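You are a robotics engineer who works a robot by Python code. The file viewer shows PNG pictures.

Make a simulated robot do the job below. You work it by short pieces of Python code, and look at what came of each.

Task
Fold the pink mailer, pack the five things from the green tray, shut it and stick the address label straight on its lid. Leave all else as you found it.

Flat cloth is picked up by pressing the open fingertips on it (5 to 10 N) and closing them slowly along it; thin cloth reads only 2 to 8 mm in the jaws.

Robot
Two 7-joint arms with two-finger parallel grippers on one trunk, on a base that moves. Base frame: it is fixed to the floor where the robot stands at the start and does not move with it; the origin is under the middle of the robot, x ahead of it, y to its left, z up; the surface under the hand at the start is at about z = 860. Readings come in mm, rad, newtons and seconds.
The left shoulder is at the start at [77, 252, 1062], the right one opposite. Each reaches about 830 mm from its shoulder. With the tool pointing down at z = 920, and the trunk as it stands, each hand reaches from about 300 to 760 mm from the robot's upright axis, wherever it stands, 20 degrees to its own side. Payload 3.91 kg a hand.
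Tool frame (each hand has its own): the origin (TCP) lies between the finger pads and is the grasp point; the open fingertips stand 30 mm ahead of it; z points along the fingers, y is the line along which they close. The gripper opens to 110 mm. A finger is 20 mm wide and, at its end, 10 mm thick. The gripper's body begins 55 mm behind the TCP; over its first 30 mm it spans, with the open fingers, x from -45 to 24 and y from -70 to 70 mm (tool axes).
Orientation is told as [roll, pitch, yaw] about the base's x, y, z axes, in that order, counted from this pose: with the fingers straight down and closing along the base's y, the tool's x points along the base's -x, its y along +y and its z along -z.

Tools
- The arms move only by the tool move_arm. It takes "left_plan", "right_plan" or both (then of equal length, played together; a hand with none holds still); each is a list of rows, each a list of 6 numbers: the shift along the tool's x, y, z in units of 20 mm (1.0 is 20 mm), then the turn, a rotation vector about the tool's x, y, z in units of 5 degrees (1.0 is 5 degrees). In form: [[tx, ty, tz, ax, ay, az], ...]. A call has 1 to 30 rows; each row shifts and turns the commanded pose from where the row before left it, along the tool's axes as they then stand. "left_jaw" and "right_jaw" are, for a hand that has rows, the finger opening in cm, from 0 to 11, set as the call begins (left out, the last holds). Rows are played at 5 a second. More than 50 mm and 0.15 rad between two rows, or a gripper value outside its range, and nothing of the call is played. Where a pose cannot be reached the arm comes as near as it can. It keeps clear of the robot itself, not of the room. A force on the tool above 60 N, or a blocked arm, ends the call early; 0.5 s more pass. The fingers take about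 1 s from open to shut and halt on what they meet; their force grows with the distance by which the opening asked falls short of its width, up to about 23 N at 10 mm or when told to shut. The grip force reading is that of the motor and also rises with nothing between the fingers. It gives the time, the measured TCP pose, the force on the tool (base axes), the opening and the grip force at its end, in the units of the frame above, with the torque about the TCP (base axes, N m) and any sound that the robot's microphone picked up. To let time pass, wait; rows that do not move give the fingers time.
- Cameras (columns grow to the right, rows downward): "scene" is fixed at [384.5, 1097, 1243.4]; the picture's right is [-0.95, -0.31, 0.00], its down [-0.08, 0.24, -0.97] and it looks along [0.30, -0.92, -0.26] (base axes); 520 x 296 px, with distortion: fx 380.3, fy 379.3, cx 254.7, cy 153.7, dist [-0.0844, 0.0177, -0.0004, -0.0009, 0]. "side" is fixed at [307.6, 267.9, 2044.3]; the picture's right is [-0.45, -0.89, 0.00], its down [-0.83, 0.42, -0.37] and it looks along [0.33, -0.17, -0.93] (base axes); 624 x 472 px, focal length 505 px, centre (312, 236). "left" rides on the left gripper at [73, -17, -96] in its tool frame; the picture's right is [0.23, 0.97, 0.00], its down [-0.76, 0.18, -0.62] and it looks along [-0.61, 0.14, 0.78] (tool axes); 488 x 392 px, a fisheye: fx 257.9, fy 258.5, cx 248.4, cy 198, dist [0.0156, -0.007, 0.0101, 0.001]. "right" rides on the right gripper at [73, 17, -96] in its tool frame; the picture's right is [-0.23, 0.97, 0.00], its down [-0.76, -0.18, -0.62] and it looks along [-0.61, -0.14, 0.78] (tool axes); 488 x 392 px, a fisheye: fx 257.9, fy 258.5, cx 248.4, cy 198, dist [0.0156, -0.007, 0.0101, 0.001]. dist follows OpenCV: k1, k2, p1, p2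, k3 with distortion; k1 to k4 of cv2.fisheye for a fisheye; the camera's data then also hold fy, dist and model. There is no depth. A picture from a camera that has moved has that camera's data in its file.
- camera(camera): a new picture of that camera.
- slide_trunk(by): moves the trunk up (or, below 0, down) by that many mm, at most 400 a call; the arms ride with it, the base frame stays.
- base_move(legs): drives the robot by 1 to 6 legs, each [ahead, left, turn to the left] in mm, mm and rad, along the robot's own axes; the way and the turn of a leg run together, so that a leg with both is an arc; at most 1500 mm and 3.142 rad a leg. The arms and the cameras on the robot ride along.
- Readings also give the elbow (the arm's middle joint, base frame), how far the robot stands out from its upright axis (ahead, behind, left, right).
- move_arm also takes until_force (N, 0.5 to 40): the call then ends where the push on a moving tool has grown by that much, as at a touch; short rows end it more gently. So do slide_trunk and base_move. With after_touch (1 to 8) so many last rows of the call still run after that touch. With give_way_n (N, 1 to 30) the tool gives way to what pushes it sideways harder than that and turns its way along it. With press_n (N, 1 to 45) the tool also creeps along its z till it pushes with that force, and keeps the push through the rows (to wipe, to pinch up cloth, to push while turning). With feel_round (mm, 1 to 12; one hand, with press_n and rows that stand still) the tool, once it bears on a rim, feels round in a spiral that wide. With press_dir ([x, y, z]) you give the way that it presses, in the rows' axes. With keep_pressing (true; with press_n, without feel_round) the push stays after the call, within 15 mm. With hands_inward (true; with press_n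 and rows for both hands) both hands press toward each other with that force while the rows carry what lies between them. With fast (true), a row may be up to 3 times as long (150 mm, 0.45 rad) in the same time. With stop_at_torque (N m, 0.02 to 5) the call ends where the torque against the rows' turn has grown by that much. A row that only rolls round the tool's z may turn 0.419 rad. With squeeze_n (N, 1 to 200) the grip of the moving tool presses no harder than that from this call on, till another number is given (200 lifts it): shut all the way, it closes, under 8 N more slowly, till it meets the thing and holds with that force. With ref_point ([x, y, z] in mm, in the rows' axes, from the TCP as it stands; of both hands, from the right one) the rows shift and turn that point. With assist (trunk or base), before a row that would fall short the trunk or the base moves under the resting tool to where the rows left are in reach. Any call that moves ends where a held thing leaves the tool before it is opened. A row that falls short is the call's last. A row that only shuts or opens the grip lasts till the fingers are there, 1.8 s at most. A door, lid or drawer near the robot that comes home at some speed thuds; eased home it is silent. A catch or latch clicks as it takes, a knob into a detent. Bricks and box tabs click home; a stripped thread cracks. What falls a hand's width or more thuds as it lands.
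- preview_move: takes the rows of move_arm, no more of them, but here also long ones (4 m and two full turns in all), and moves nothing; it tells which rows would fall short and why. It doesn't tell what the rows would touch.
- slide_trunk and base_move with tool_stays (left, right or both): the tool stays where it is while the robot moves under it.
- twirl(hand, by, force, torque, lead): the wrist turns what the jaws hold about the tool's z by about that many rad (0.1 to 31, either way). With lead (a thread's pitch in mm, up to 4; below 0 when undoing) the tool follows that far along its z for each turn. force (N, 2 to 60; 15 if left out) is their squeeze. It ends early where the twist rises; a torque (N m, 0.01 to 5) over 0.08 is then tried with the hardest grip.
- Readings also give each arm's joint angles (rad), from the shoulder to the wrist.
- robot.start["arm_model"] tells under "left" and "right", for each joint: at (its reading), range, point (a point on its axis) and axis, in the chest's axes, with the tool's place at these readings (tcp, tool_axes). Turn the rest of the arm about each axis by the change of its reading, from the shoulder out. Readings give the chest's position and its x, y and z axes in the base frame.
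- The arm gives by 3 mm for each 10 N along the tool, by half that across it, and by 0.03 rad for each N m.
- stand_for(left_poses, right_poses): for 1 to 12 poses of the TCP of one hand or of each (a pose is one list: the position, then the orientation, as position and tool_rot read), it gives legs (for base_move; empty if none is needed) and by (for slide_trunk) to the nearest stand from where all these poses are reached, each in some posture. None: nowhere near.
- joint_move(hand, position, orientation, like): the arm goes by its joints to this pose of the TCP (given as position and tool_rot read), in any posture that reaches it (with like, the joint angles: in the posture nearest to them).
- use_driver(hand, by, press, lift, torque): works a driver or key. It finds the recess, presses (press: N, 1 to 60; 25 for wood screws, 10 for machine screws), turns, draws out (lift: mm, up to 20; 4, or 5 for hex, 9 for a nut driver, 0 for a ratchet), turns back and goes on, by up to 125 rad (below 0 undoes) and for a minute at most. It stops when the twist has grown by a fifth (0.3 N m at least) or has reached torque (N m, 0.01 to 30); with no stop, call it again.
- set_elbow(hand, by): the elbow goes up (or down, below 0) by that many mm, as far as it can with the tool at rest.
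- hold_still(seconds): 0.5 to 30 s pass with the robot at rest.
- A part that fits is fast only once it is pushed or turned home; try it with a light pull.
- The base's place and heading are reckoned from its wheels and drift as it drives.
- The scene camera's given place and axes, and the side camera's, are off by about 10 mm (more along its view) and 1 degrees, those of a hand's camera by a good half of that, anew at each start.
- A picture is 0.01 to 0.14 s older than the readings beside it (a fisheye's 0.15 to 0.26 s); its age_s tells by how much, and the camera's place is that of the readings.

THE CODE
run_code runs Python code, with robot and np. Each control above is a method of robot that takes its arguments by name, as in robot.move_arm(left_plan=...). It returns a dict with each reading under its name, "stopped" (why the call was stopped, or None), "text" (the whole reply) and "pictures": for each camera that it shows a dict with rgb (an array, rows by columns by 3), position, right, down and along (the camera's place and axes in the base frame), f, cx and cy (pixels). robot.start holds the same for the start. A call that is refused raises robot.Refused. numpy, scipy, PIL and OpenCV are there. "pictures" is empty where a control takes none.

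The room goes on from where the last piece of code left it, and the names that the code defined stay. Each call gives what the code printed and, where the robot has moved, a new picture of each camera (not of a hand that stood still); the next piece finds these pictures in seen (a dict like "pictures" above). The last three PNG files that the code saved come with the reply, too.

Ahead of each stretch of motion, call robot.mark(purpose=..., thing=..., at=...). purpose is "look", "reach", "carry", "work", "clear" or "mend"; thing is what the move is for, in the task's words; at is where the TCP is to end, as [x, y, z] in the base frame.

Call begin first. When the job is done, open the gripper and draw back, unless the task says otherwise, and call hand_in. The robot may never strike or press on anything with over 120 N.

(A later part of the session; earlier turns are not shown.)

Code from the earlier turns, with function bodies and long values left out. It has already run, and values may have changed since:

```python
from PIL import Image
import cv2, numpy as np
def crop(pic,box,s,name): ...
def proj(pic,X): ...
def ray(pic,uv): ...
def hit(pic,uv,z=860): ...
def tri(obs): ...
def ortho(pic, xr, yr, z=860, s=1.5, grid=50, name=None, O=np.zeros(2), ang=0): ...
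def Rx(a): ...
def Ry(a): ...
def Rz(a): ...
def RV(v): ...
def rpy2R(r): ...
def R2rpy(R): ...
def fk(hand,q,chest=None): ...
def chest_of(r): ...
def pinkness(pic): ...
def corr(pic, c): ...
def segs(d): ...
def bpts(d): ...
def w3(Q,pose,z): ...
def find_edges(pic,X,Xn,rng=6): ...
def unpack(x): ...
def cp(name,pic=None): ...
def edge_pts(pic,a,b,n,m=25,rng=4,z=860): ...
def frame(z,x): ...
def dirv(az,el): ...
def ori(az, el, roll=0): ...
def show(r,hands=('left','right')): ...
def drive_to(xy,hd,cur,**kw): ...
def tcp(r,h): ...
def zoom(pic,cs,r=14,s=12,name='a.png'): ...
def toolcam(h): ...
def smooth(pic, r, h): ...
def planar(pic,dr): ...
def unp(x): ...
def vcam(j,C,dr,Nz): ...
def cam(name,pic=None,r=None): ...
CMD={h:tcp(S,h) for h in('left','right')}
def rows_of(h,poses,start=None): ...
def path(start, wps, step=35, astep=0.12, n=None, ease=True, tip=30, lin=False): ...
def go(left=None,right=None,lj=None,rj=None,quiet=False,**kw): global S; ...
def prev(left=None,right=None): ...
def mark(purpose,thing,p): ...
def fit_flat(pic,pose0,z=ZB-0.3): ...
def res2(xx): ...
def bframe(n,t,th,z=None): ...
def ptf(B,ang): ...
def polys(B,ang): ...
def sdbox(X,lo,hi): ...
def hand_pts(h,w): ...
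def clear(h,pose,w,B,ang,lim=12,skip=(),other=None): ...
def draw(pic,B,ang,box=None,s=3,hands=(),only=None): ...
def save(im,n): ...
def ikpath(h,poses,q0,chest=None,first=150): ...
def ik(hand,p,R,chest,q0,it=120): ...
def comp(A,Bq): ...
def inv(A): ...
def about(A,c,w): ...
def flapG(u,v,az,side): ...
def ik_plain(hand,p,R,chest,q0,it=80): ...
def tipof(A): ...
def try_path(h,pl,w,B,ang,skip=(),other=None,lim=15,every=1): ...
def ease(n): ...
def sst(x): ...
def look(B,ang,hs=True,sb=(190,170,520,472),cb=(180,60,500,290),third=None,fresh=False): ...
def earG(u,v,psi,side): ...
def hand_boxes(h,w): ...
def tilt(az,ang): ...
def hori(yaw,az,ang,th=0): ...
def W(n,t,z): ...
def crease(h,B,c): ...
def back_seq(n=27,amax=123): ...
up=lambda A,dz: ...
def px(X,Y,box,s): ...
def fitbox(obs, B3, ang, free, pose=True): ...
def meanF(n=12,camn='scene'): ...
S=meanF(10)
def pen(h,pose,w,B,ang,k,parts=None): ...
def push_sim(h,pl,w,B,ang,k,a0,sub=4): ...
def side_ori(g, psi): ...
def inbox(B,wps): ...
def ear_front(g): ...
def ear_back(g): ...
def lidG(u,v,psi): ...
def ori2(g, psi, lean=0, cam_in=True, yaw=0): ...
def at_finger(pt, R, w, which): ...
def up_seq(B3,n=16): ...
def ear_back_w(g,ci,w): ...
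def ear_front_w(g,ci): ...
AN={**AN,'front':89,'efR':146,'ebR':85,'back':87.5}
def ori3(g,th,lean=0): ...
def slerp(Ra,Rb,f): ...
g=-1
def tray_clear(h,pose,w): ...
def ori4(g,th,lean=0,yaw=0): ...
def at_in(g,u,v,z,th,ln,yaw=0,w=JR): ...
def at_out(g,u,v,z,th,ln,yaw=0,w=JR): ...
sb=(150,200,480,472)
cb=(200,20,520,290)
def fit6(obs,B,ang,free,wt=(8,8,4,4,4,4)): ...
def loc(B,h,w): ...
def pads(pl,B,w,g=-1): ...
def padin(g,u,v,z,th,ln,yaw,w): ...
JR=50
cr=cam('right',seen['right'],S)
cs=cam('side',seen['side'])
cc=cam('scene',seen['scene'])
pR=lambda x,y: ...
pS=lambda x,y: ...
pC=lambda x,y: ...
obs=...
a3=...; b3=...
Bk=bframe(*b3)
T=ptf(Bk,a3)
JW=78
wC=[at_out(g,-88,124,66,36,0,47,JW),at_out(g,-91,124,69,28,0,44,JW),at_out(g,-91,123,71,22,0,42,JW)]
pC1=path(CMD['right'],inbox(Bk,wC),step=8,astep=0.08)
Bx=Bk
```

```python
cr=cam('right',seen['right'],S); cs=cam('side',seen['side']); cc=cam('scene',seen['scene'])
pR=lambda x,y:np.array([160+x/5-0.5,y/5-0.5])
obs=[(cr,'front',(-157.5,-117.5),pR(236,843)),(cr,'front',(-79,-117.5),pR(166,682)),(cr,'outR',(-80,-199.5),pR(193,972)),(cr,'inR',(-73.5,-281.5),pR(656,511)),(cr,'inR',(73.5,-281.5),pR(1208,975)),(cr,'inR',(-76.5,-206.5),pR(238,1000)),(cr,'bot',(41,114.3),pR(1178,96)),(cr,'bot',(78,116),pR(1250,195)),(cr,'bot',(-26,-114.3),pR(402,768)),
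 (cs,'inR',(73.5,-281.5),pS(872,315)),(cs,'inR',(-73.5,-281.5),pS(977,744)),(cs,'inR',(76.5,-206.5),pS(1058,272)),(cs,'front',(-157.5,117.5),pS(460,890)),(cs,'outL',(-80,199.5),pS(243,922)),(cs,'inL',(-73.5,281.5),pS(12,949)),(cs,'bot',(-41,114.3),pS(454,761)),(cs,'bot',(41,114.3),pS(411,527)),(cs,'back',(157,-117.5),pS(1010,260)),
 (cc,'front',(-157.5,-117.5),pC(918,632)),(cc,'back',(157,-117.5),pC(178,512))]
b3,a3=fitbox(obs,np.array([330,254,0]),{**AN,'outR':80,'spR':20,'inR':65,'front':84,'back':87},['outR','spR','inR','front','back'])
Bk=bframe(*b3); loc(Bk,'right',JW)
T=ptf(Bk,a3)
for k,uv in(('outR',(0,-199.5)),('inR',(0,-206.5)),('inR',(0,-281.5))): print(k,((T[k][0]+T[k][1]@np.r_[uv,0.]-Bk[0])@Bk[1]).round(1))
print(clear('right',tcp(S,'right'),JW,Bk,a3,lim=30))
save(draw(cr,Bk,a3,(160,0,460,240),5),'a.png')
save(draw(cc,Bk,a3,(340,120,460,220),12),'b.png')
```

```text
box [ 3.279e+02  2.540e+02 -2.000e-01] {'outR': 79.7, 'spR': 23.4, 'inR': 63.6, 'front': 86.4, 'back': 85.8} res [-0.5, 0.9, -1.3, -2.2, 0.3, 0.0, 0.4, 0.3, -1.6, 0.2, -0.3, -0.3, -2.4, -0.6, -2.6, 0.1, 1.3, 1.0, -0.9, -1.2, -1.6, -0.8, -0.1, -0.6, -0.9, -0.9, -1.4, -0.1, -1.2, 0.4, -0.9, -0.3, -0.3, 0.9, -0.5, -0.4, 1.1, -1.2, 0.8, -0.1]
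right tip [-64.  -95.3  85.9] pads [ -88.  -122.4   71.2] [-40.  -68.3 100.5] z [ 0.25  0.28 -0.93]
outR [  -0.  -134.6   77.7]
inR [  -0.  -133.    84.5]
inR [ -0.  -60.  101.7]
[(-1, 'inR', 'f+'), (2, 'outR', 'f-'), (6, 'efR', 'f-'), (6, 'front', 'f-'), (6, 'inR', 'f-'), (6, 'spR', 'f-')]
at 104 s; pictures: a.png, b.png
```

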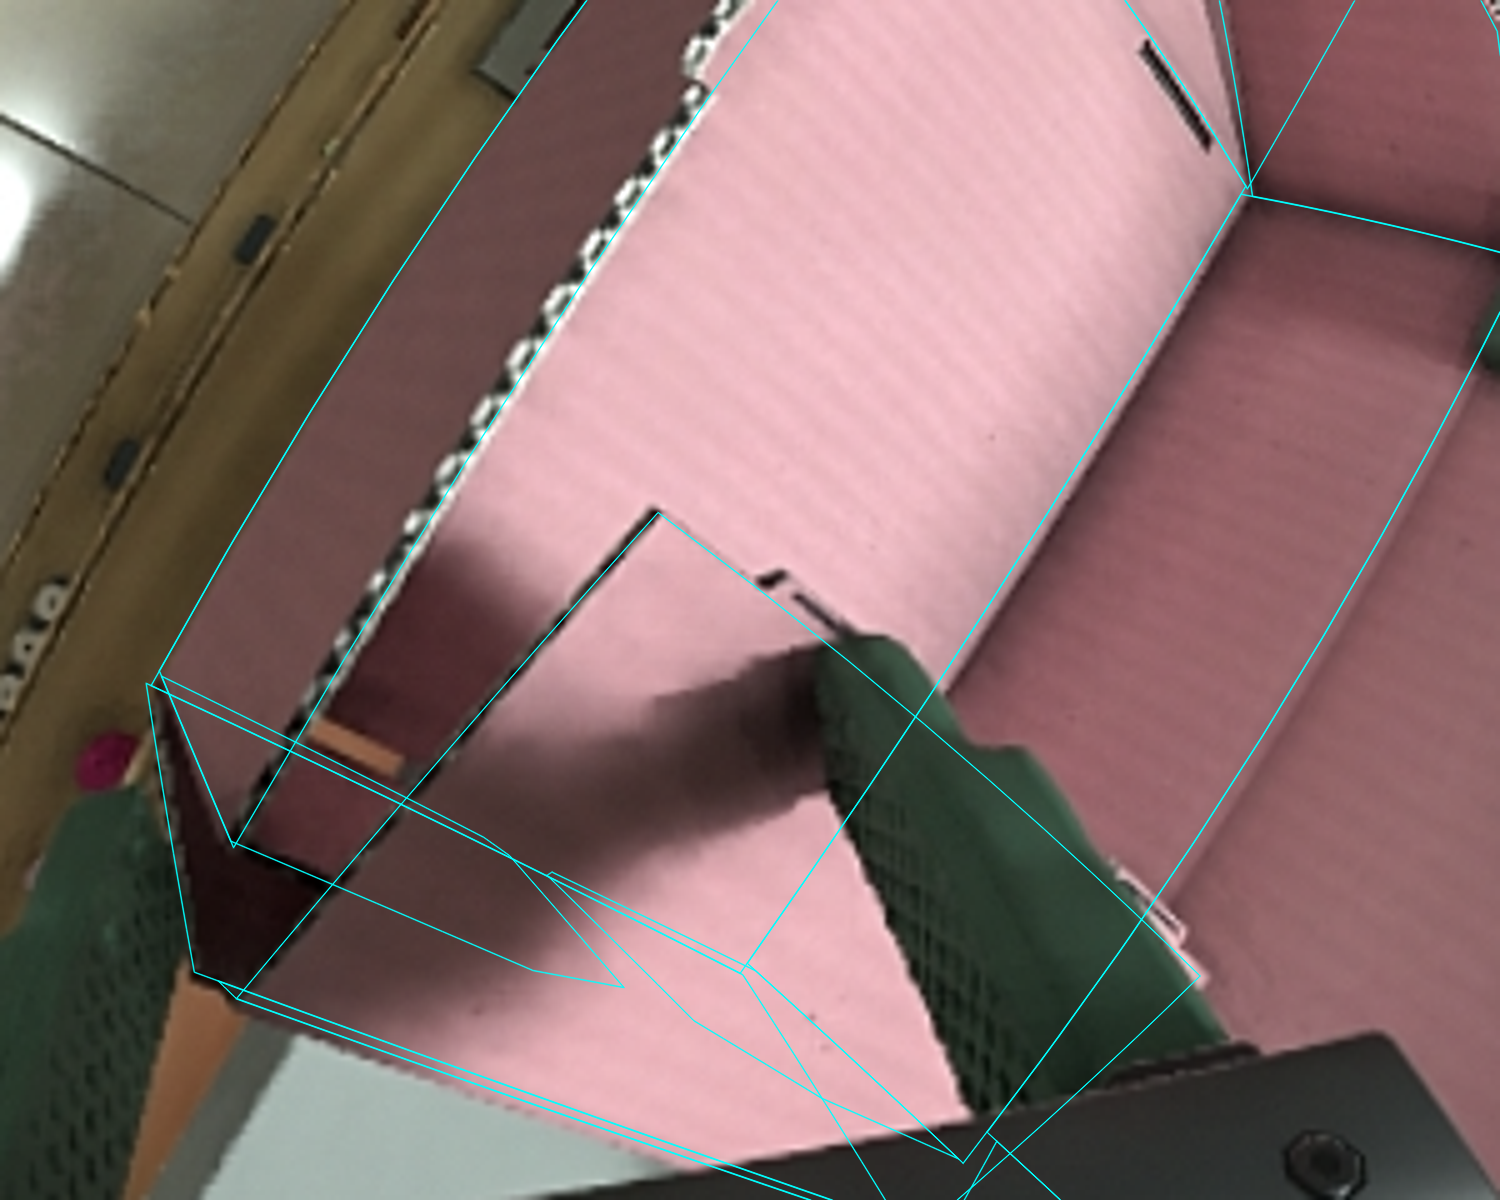

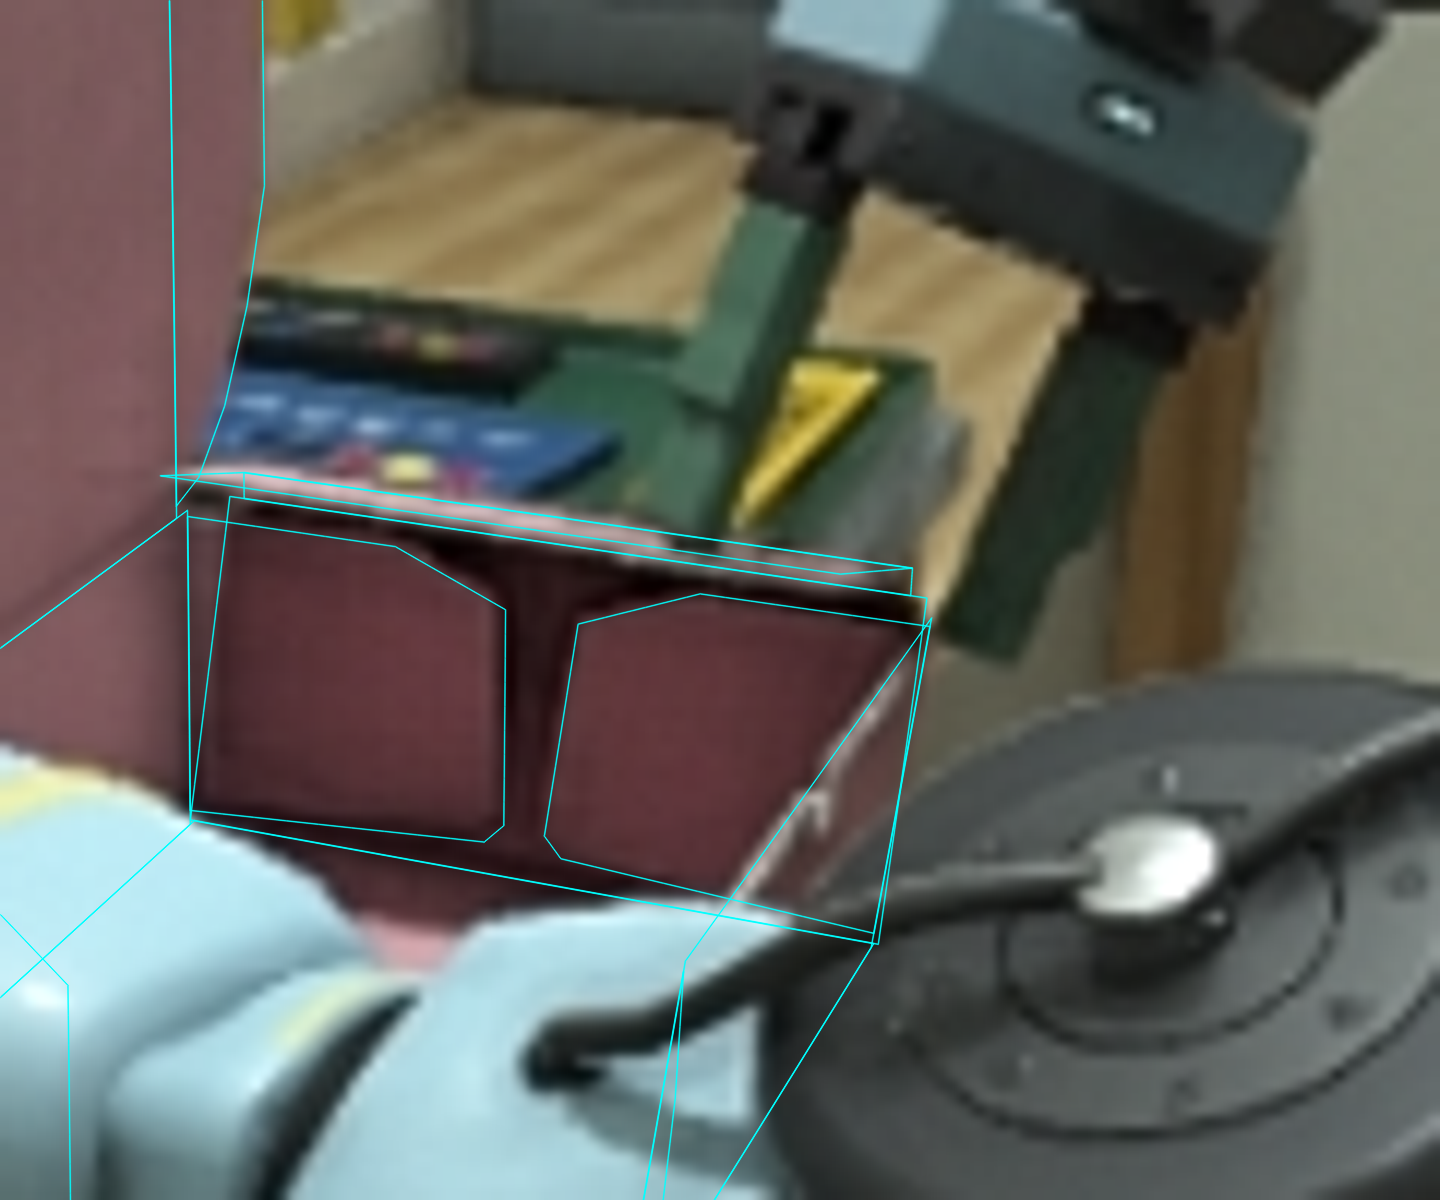

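```python
AN.update(front=86,back=86,outR=80,spR=23,inR=64); Bx=Bk
wD=[padin(g,-46,69,93,18,0,38,JW),padin(g,-50,70,87,15,0,29,JW),padin(g,-47,70,85,14,2,17,JW),padin(g,-25,69,85,13,7,6,JW),padin(g,20,68,85,12,13,0,JW)]
pD=path(CMD['right'],inbox(Bk,wD),step=14,astep=0.09); pads(pD,Bk,JW)
try_path('right',pD,JW,Bk,{**AN,'inR':76},lim=12,skip=(('inR','f'),),other=('left',CMD['left'],2))
r=prev(right=pD)
if 'every row' in r['text']:
    mark('work','right side wall of the pink mailer',pD[-1][0])
    go(right=pD); show(S,('left',))
    AN.update(spR=30,inR=72)
    look(Bx,AN,third='right',fresh=True,sb=sb,cb=cb)
```

```text
out [ -90. -124.   70.] in [-42. -69.  98.]
   out [ -92. -127.   69.] in [-46. -69.  93.]
   out [ -90. -131.   68.] in [-48. -69.  90.]
   out [ -87. -135.   67.] in [-50. -70.  87.]
   out [ -83. -139.   66.] in [-51. -70.  86.]
   out [ -75. -141.   66.] in [-49. -70.  85.]
   out [ -66. -143.   66.] in [-46. -70.  85.]
   out [ -52. -144.   67.] in [-37. -70.  85.]
   out [ -35. -145.   67.] in [-26. -69.  85.]
   out [ -22. -145.   68.] in [-15. -69.  85.]
   out [  -8. -145.   68.] in [ -4. -69.  85.]
   out [   5. -145.   68.] in [  7. -68.  85.]
   out [  15. -144.   69.] in [ 16. -68.  85.]
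   out [  20. -144.   69.] in [ 20. -68.  85.]
0 [262. 158. 945.] [ 1.6  0.7 -1.3  2.2  1.2 -1.5  2.1] 0.0 0.36 [(2, 'outR', 'f-'), (6, 'spR', 'f-'), (8, 'efR', 'f-')]
1 [259. 156. 942.] [ 1.7  0.7 -1.4  2.1  1.2 -1.4  2.1] 0.0 0.39 [(3, 'outR', 'f-'), (8, 'spR', 'f-'), (11, 'efR', 'f-')]
2 [259. 154. 940.] [ 1.7  0.7 -1.4  2.1  1.3 -1.4  2. ] 0.0 0.41 [(3, 'outR', 'f-'), (7, 'spR', 'f-')]
3 [259. 152. 938.] [ 1.8  0.7 -1.5  2.1  1.4 -1.4  1.9] 0.0 0.44 [(5, 'outR', 'f-'), (8, 'spR', 'f-')]
4 [261. 150. 938.] [ 1.8  0.7 -1.5  2.1  1.4 -1.3  1.8] 0.0 0.45 [(6, 'outR', 'f-'), (8, 'spR', 'f-')]
5 [265. 149. 937.] [ 1.8  0.7 -1.5  2.   1.4 -1.3  1.7] 0.0 0.48 [(5, 'outR', 'f-'), (8, 'spR', 'f-')]
6 [271. 148. 937.] [ 1.8  0.7 -1.5  2.   1.4 -1.3  1.6] 0.0 0.5 [(7, 'outR', 'f-'), (7, 'spR', 'f-')]
7 [283. 147. 937.] [ 1.8  0.7 -1.5  2.   1.4 -1.3  1.5] 0.0 0.53 [(9, 'outR', 'f-'), (9, 'spR', 'f-')]
8 [297. 147. 937.] [ 1.8  0.7 -1.5  1.9  1.4 -1.3  1.4] 0.0 0.57 [(10, 'outR', 'f-'), (10, 'spR', 'f-')]
9 [309. 147. 938.] [ 1.8  0.7 -1.5  1.9  1.4 -1.3  1.4] 0.0 0.6 [(10, 'outR', 'f-'), (11, 'spR', 'f-')]
10 [321. 147. 938.] [ 1.8  0.6 -1.5  1.9  1.4 -1.3  1.3] 0.0 0.63 [(11, 'outR', 'f-'), (11, 'spR', 'f-')]
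11 [334. 147. 938.] [ 1.8  0.6 -1.5  1.8  1.3 -1.3  1.3] 0.0 0.67 [(11, 'outR', 'f-'), (11, 'spR', 'f-')]
12 [343. 148. 938.] [ 1.8  0.6 -1.5  1.8  1.3 -1.3  1.3] 0.0 0.69 [(11, 'outR', 'f-'), (11, 'spR', 'f-')]
13 [348. 148. 938.] [ 1.8  0.6 -1.5  1.8  1.3 -1.3  1.2] 0.0 0.71 [(10, 'outR', 'f-'), (11, 'spR', 'f-')]
every row is in reach
right off plan [-1.2 -3.7 -2. ] 1.66
t 107.5 stopped None
  right [363.   50.5 964.8] [ 10.9 -12.1 -17.6] F [-9.5, -8.7, 0.6] T [-0.26, 0.29, -0.34] w 80.4 g 5.4 q [ 1.6   0.59 -1.23  1.81  1.19 -1.51  1.18]
  > right joints allow a turn about the tool's z of: [2.094, -4.189]
t 107.5 stopped None
  left [498.7 262.2 951.7] [ 65.7  86.9 143.9] F [9.1, 9.6, -0.2] T [-0.11, -0.13, 1.0] w 9.9 g 22.6 q [ 1.31  0.51 -1.03  0.96 -0.51  1.18 -1.69]
  > right joints allow a turn about the tool's z of: [2.094, -4.189]
at 107 s; pictures: scene, right, left, side, a.png, b.png, c.png
```

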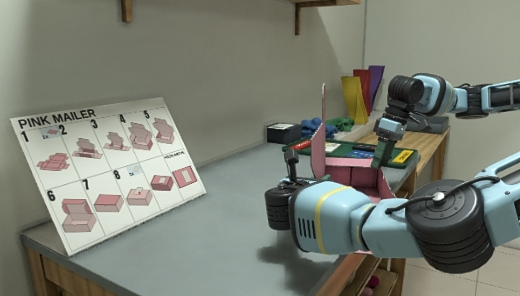

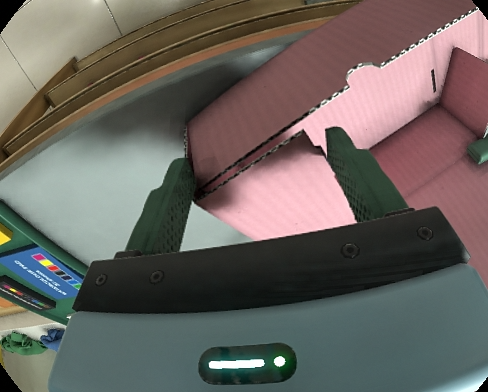

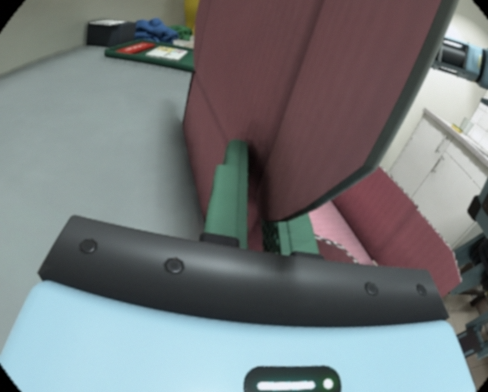

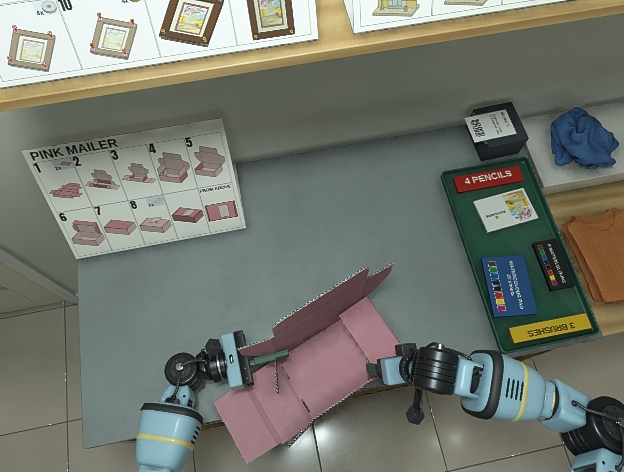

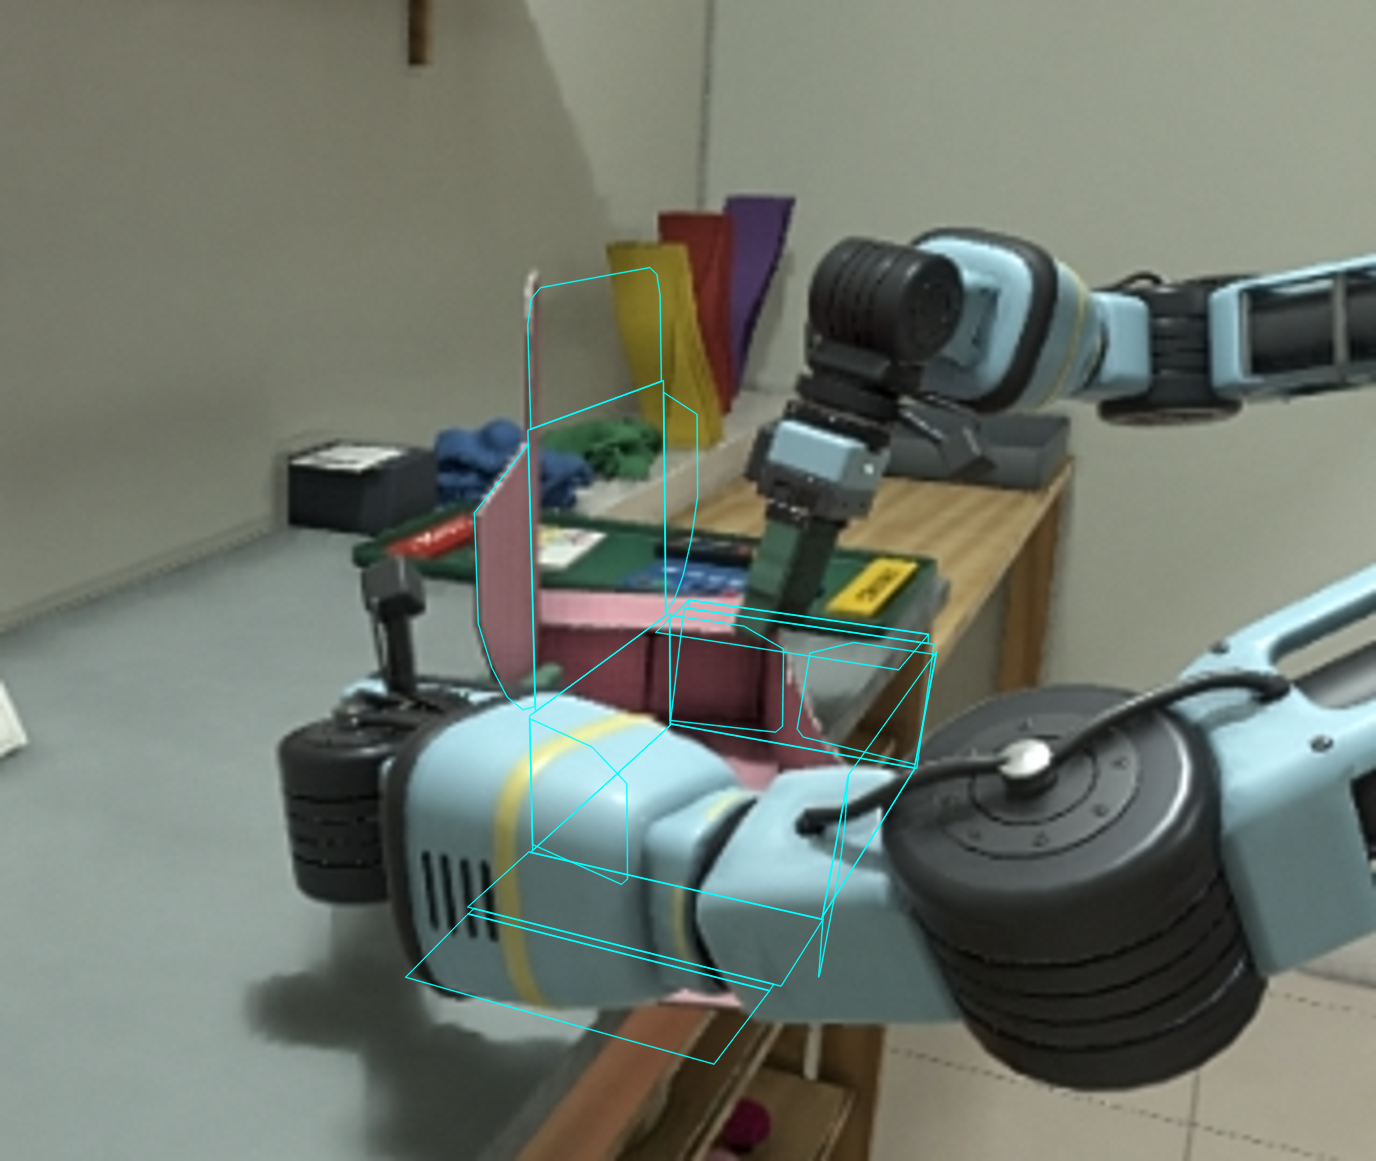

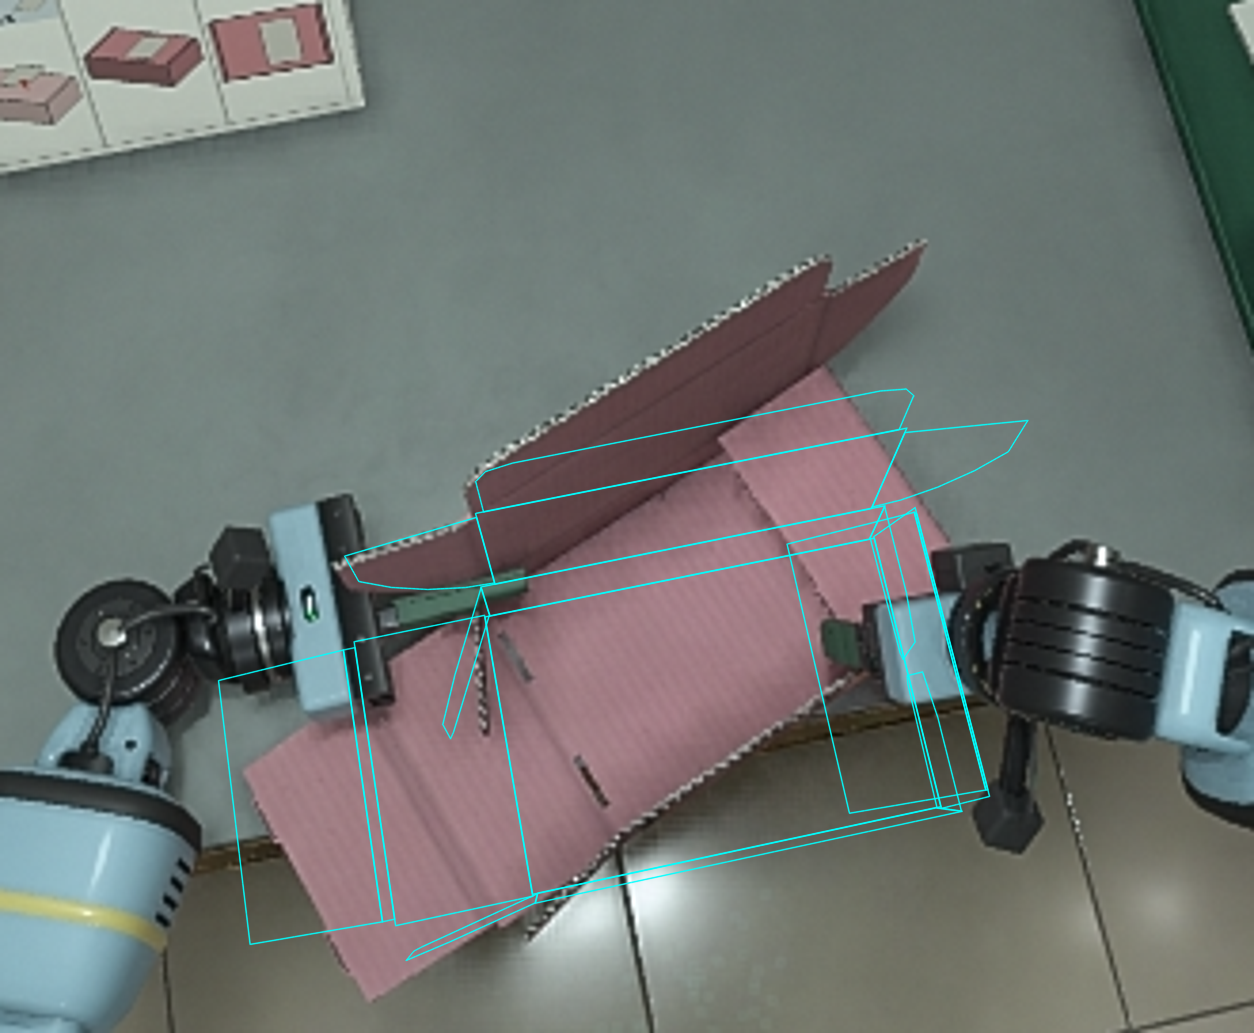

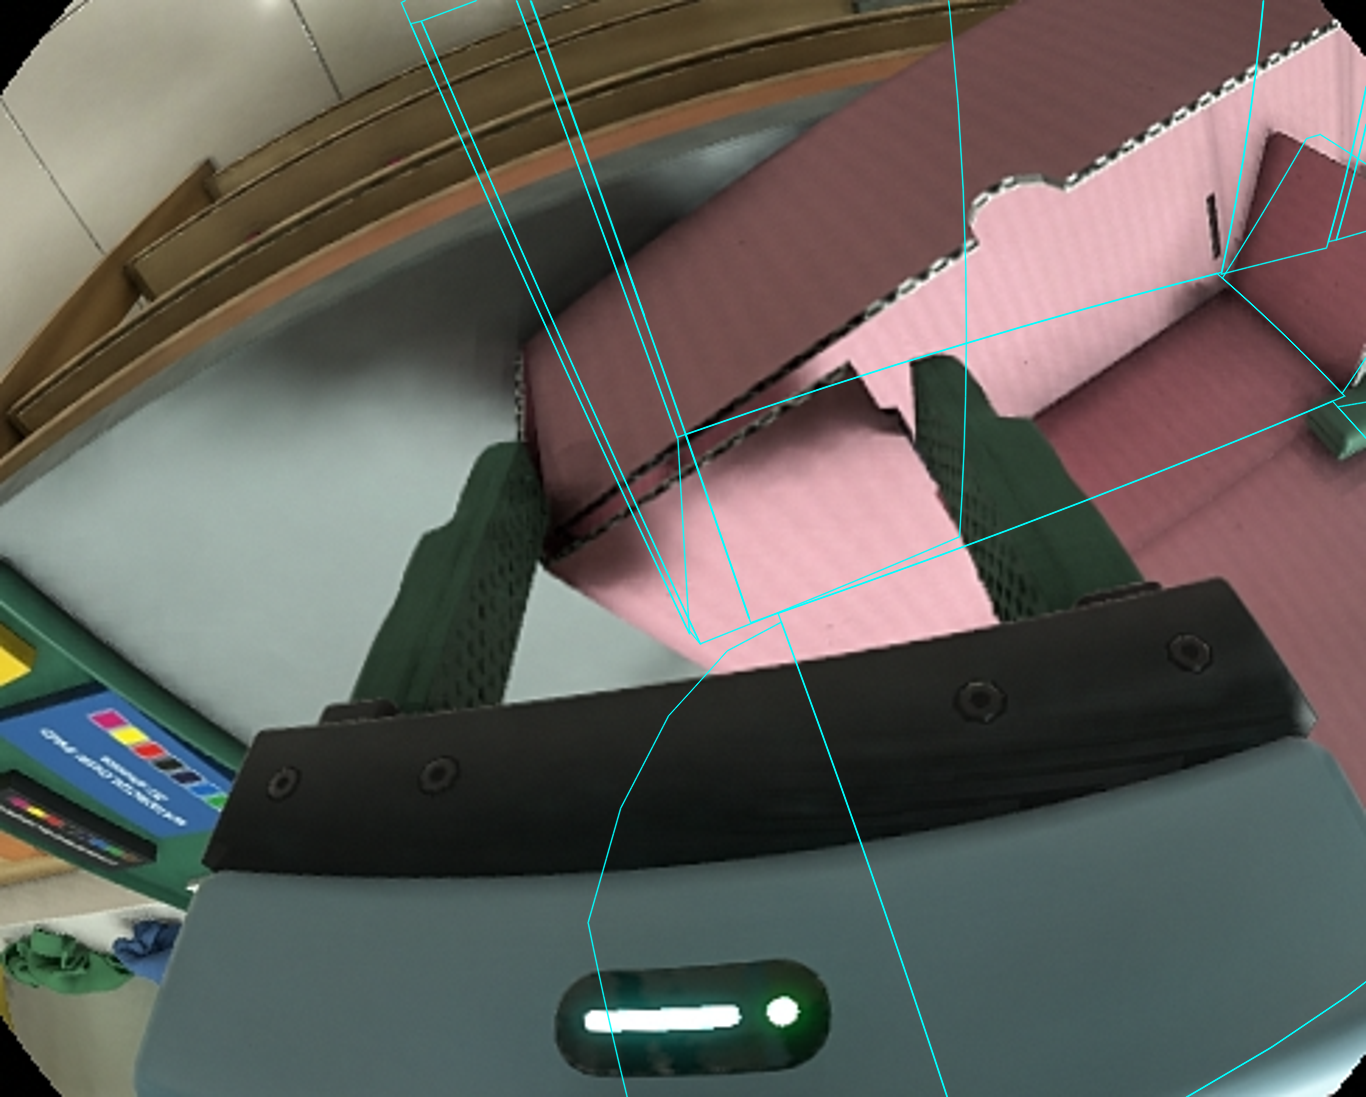

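```python
Image.fromarray(seen['right']['rgb'][20:260,170:470]).resize((1500,1200),Image.LANCZOS).save('a.png')
Image.fromarray(seen['side']['rgb'][255:470,195:435]).resize((1440,1290),Image.LANCZOS).save('b.png')
Image.fromarray(seen['scene']['rgb'][120:220,300:420]).resize((1440,1200),Image.LANCZOS).save('c.png')
print(np.linalg.norm(CMD['right'][0]-pD[-1][0]))
```

```text
0.0
at 107 s; pictures: a.png, b.png, c.png
```

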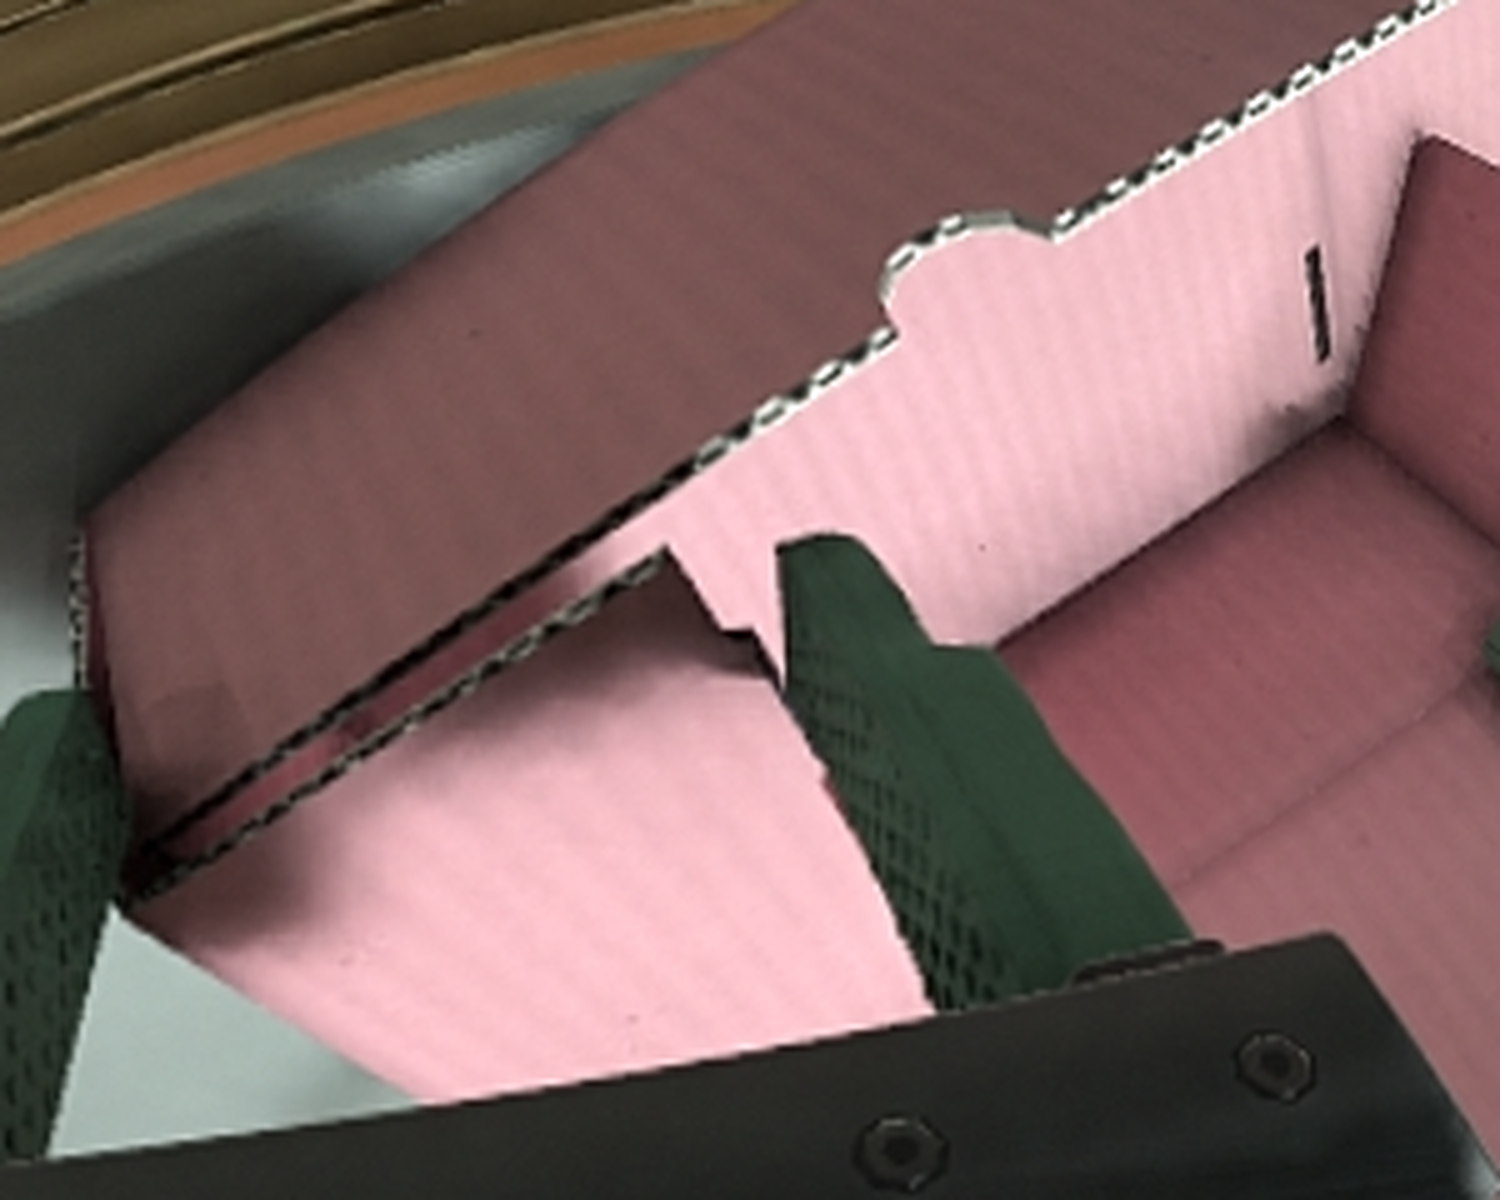

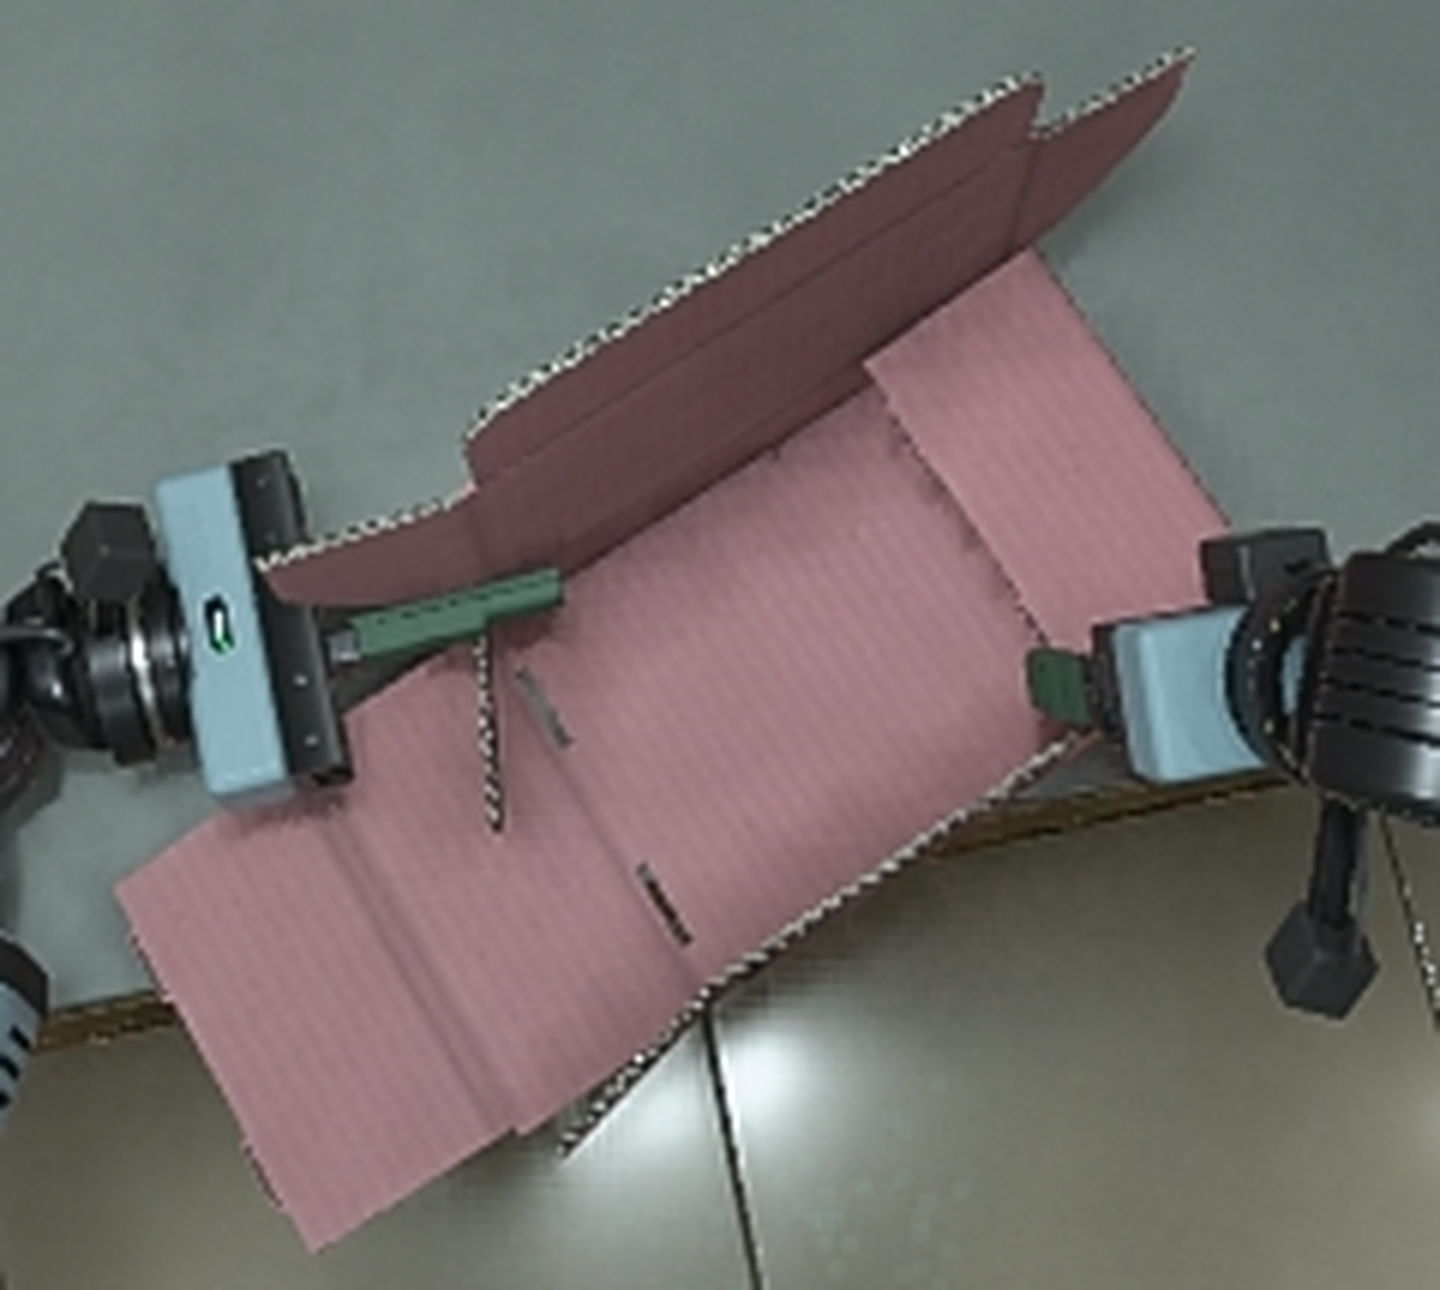

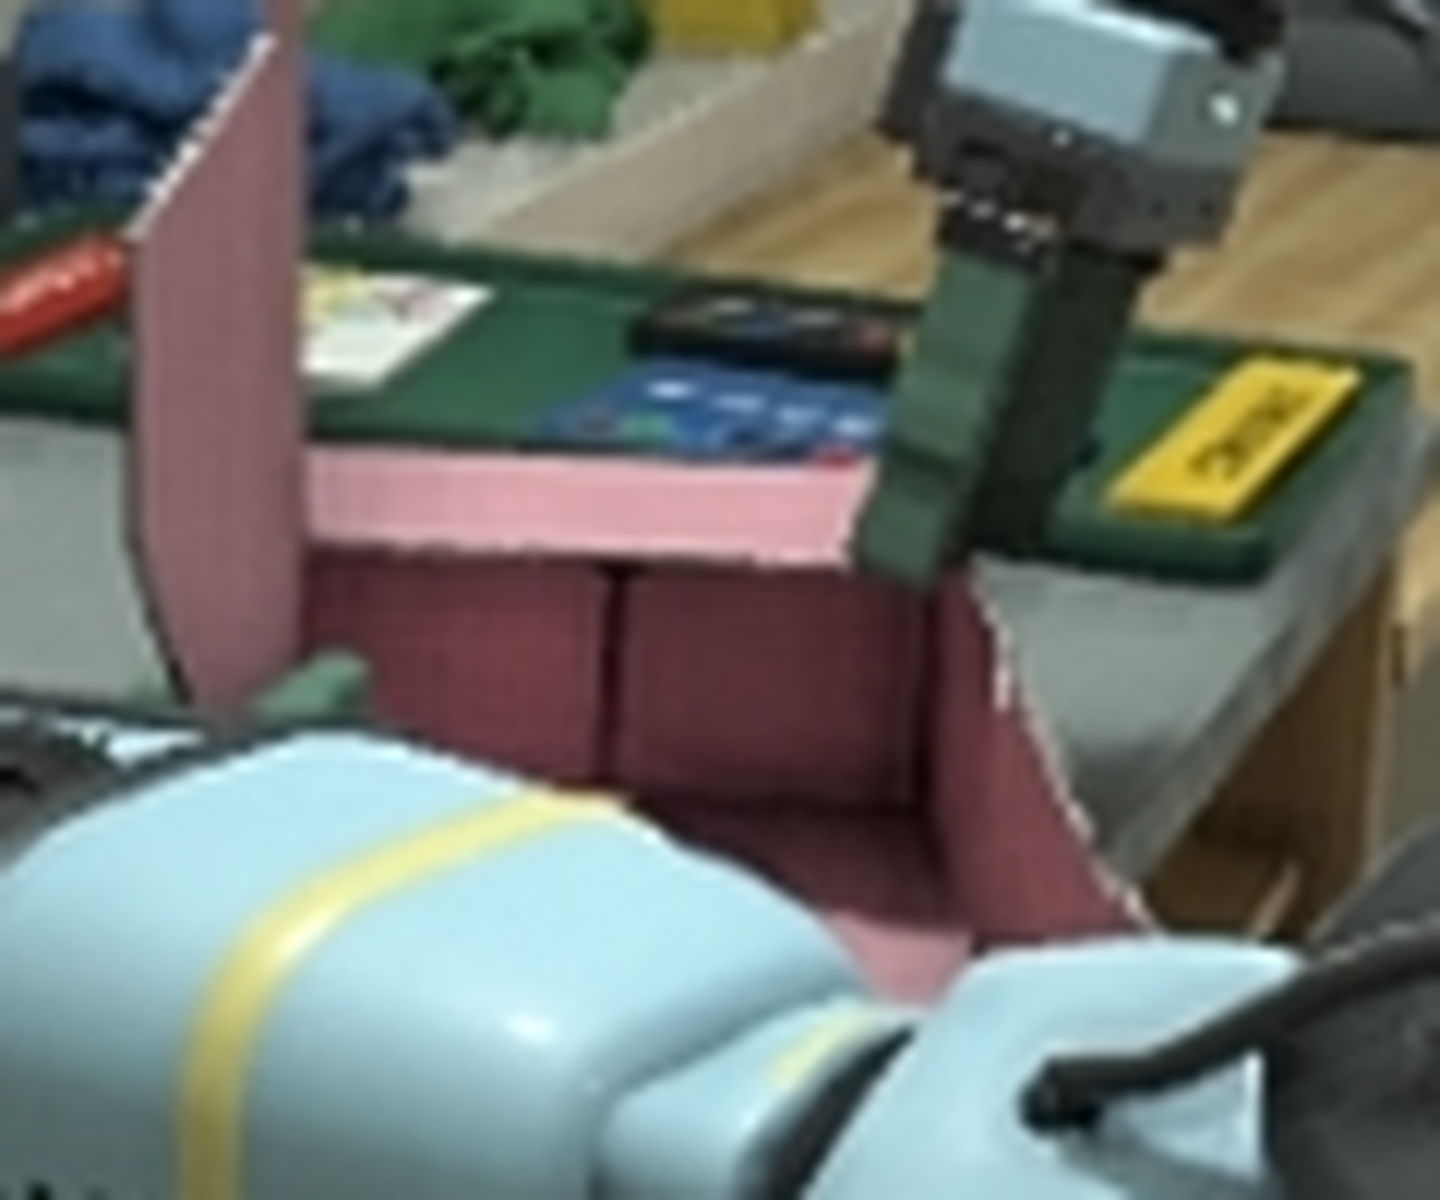

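```python
cr=cam('right',seen['right'],S); cs=cam('side',seen['side']); cc=cam('scene',seen['scene'])
pR=lambda x,y:np.array([170+x/5-0.5,20+y/5-0.5]); pS=lambda x,y:np.array([195+x/6-0.5,255+y/6-0.5]); pC=lambda x,y:np.array([300+x/12-0.5,120+y/12-0.5])
obs=[(cr,'front',(-157.5,-117.5),pR(140,852)),(cr,'front',(-79,-117.5),pR(90,520)),(cr,'inR',(-73.5,-281.5),pR(663,552)),(cr,'inR',(-76.5,-206.5),pR(128,908)),(cr,'bot',(41,114.3),pR(1318,305)),(cr,'bot',(78,116),pR(1348,415)),(cr,'front',(-157.5,-15),pR(895,333)),(cr,'front',(-157.5,15),pR(1055,232)),
 (cs,'inR',(73.5,-281.5),pS(866,364)),(cs,'inR',(76.5,-206.5),pS(1024,252)),(cs,'outL',(-80,199.5),pS(523,1136)),(cs,'inL',(-73.5,281.5),pS(314,1252)),(cs,'inL',(73.5,281.5),pS(114,888)),(cs,'bot',(-41,114.3),pS(664,903)),(cs,'bot',(41,114.3),pS(543,708)),(cs,'front',(-157.5,117.5),pS(700,992)),
 (cs,'lid',(311.5,-109.5),pS(1035,137)),(cs,'lid',(311.5,109.5),pS(475,487)),(cc,'front',(-157.5,-117.5),pC(965,560))]
b3,a3=fitbox(obs,np.array([372,238,19.]),{**AN,'outR':86,'spR':30,'inR':66,'front':89,'back':90,'lid':0},['outR','spR','inR','front','back','lid'],pose=True)
b3,a3=fitbox(obs,b3,a3,['outR','spR','inR','front','back','lid'],pose=True)
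Bk=bframe(*b3); loc(Bk,'right',80.4); loc(Bk,'left',9.9)
T=ptf(Bk,a3)
for k,uv in(('outR',(0,-199.5)),('inR',(0,-206.5)),('inR',(0,-281.5))): print(k,((T[k][0]+T[k][1]@np.r_[uv,0.]-Bk[0])@Bk[1]).round(1))
print(clear('right',tcp(S,'right'),80.4,Bk,a3,lim=30)); print((Bk[1].T@tcp(S,'right')[1]).round(2))
print('F R',(np.array(S['right_contact_force'])@Bk[1]).round(1),'F L',(np.array(S['left_contact_force'])@Bk[1]).round(1))
save(draw(cr,Bk,a3,(170,20,470,260),5),'a.png')
save(draw(cs,Bk,a3,(195,255,435,470),6),'b.png')
```

```text
box [383.4 239.3  21.2] {'outR': 86.9, 'spR': 35.7, 'inR': 57.4, 'front': 91.6, 'back': 91.9, 'lid': -3.7} res [-0.3, 0.5, 0.6, -1.0, 0.4, -0.3, -0.8, 0.0, -1.0, -2.1, -3.5, -1.2, -6.6, 2.1, 3.7, -5.0, -0.8, -0.6, 0.1, -1.0, -0.8, -0.6, -0.5, -0.1, -0.4, -0.6, -0.6, -0.3, 0.1, 0.1, 1.2, -1.1, 0.2, -0.5, -2.7, 1.8, -1.2, -4.3]
box [383.5 239.4  21.2] {'outR': 86.7, 'spR': 38.7, 'inR': 54.6, 'front': 91.5, 'back': 94.9, 'lid': -8.1} res [-0.3, 0.5, 0.8, -0.8, 0.3, -0.2, -0.6, 0.0, -1.0, -2.0, -3.5, -1.2, -6.6, 2.1, 3.7, -5.0, -0.8, -0.6, 0.0, -1.0, -0.8, -0.6, -0.5, -0.2, -0.5, -0.6, -0.7, -0.3, 0.1, 0.1, 1.3, -1.1, 0.1, -0.5, -2.7, 1.9, -1.2, -4.3]
right tip [-69.7 -76.   74.7] pads [ -84.7 -112.5   67.2] [-54.7 -39.4  82.2] z [ 0.27  0.09 -0.96]
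left tip [73.1 86.6 89.7] pads [77.8 85.  89.5] [68.5 88.2 90. ] z [-0.32 -0.95 -0.02]
outR [  -0.  -125.1   78.9]
inR [  -0.  -121.    84.6]
inR [ -0.  -46.   84.6]
[(-2, 'front', 'f-'), (-1, 'efR', 'f-'), (-1, 'outR', 'f-'), (1, 'inR', 'f+'), (3, 'inR', 'f-'), (3, 'spR', 'f-')]
[[-0.89  0.37  0.27]
 [ 0.41  0.91  0.09]
 [-0.21  0.19 -0.96]]
F R [-10.5  -7.5   0.6] F L [10.2  8.4 -0.2]
at 107 s; pictures: a.png, b.png
```

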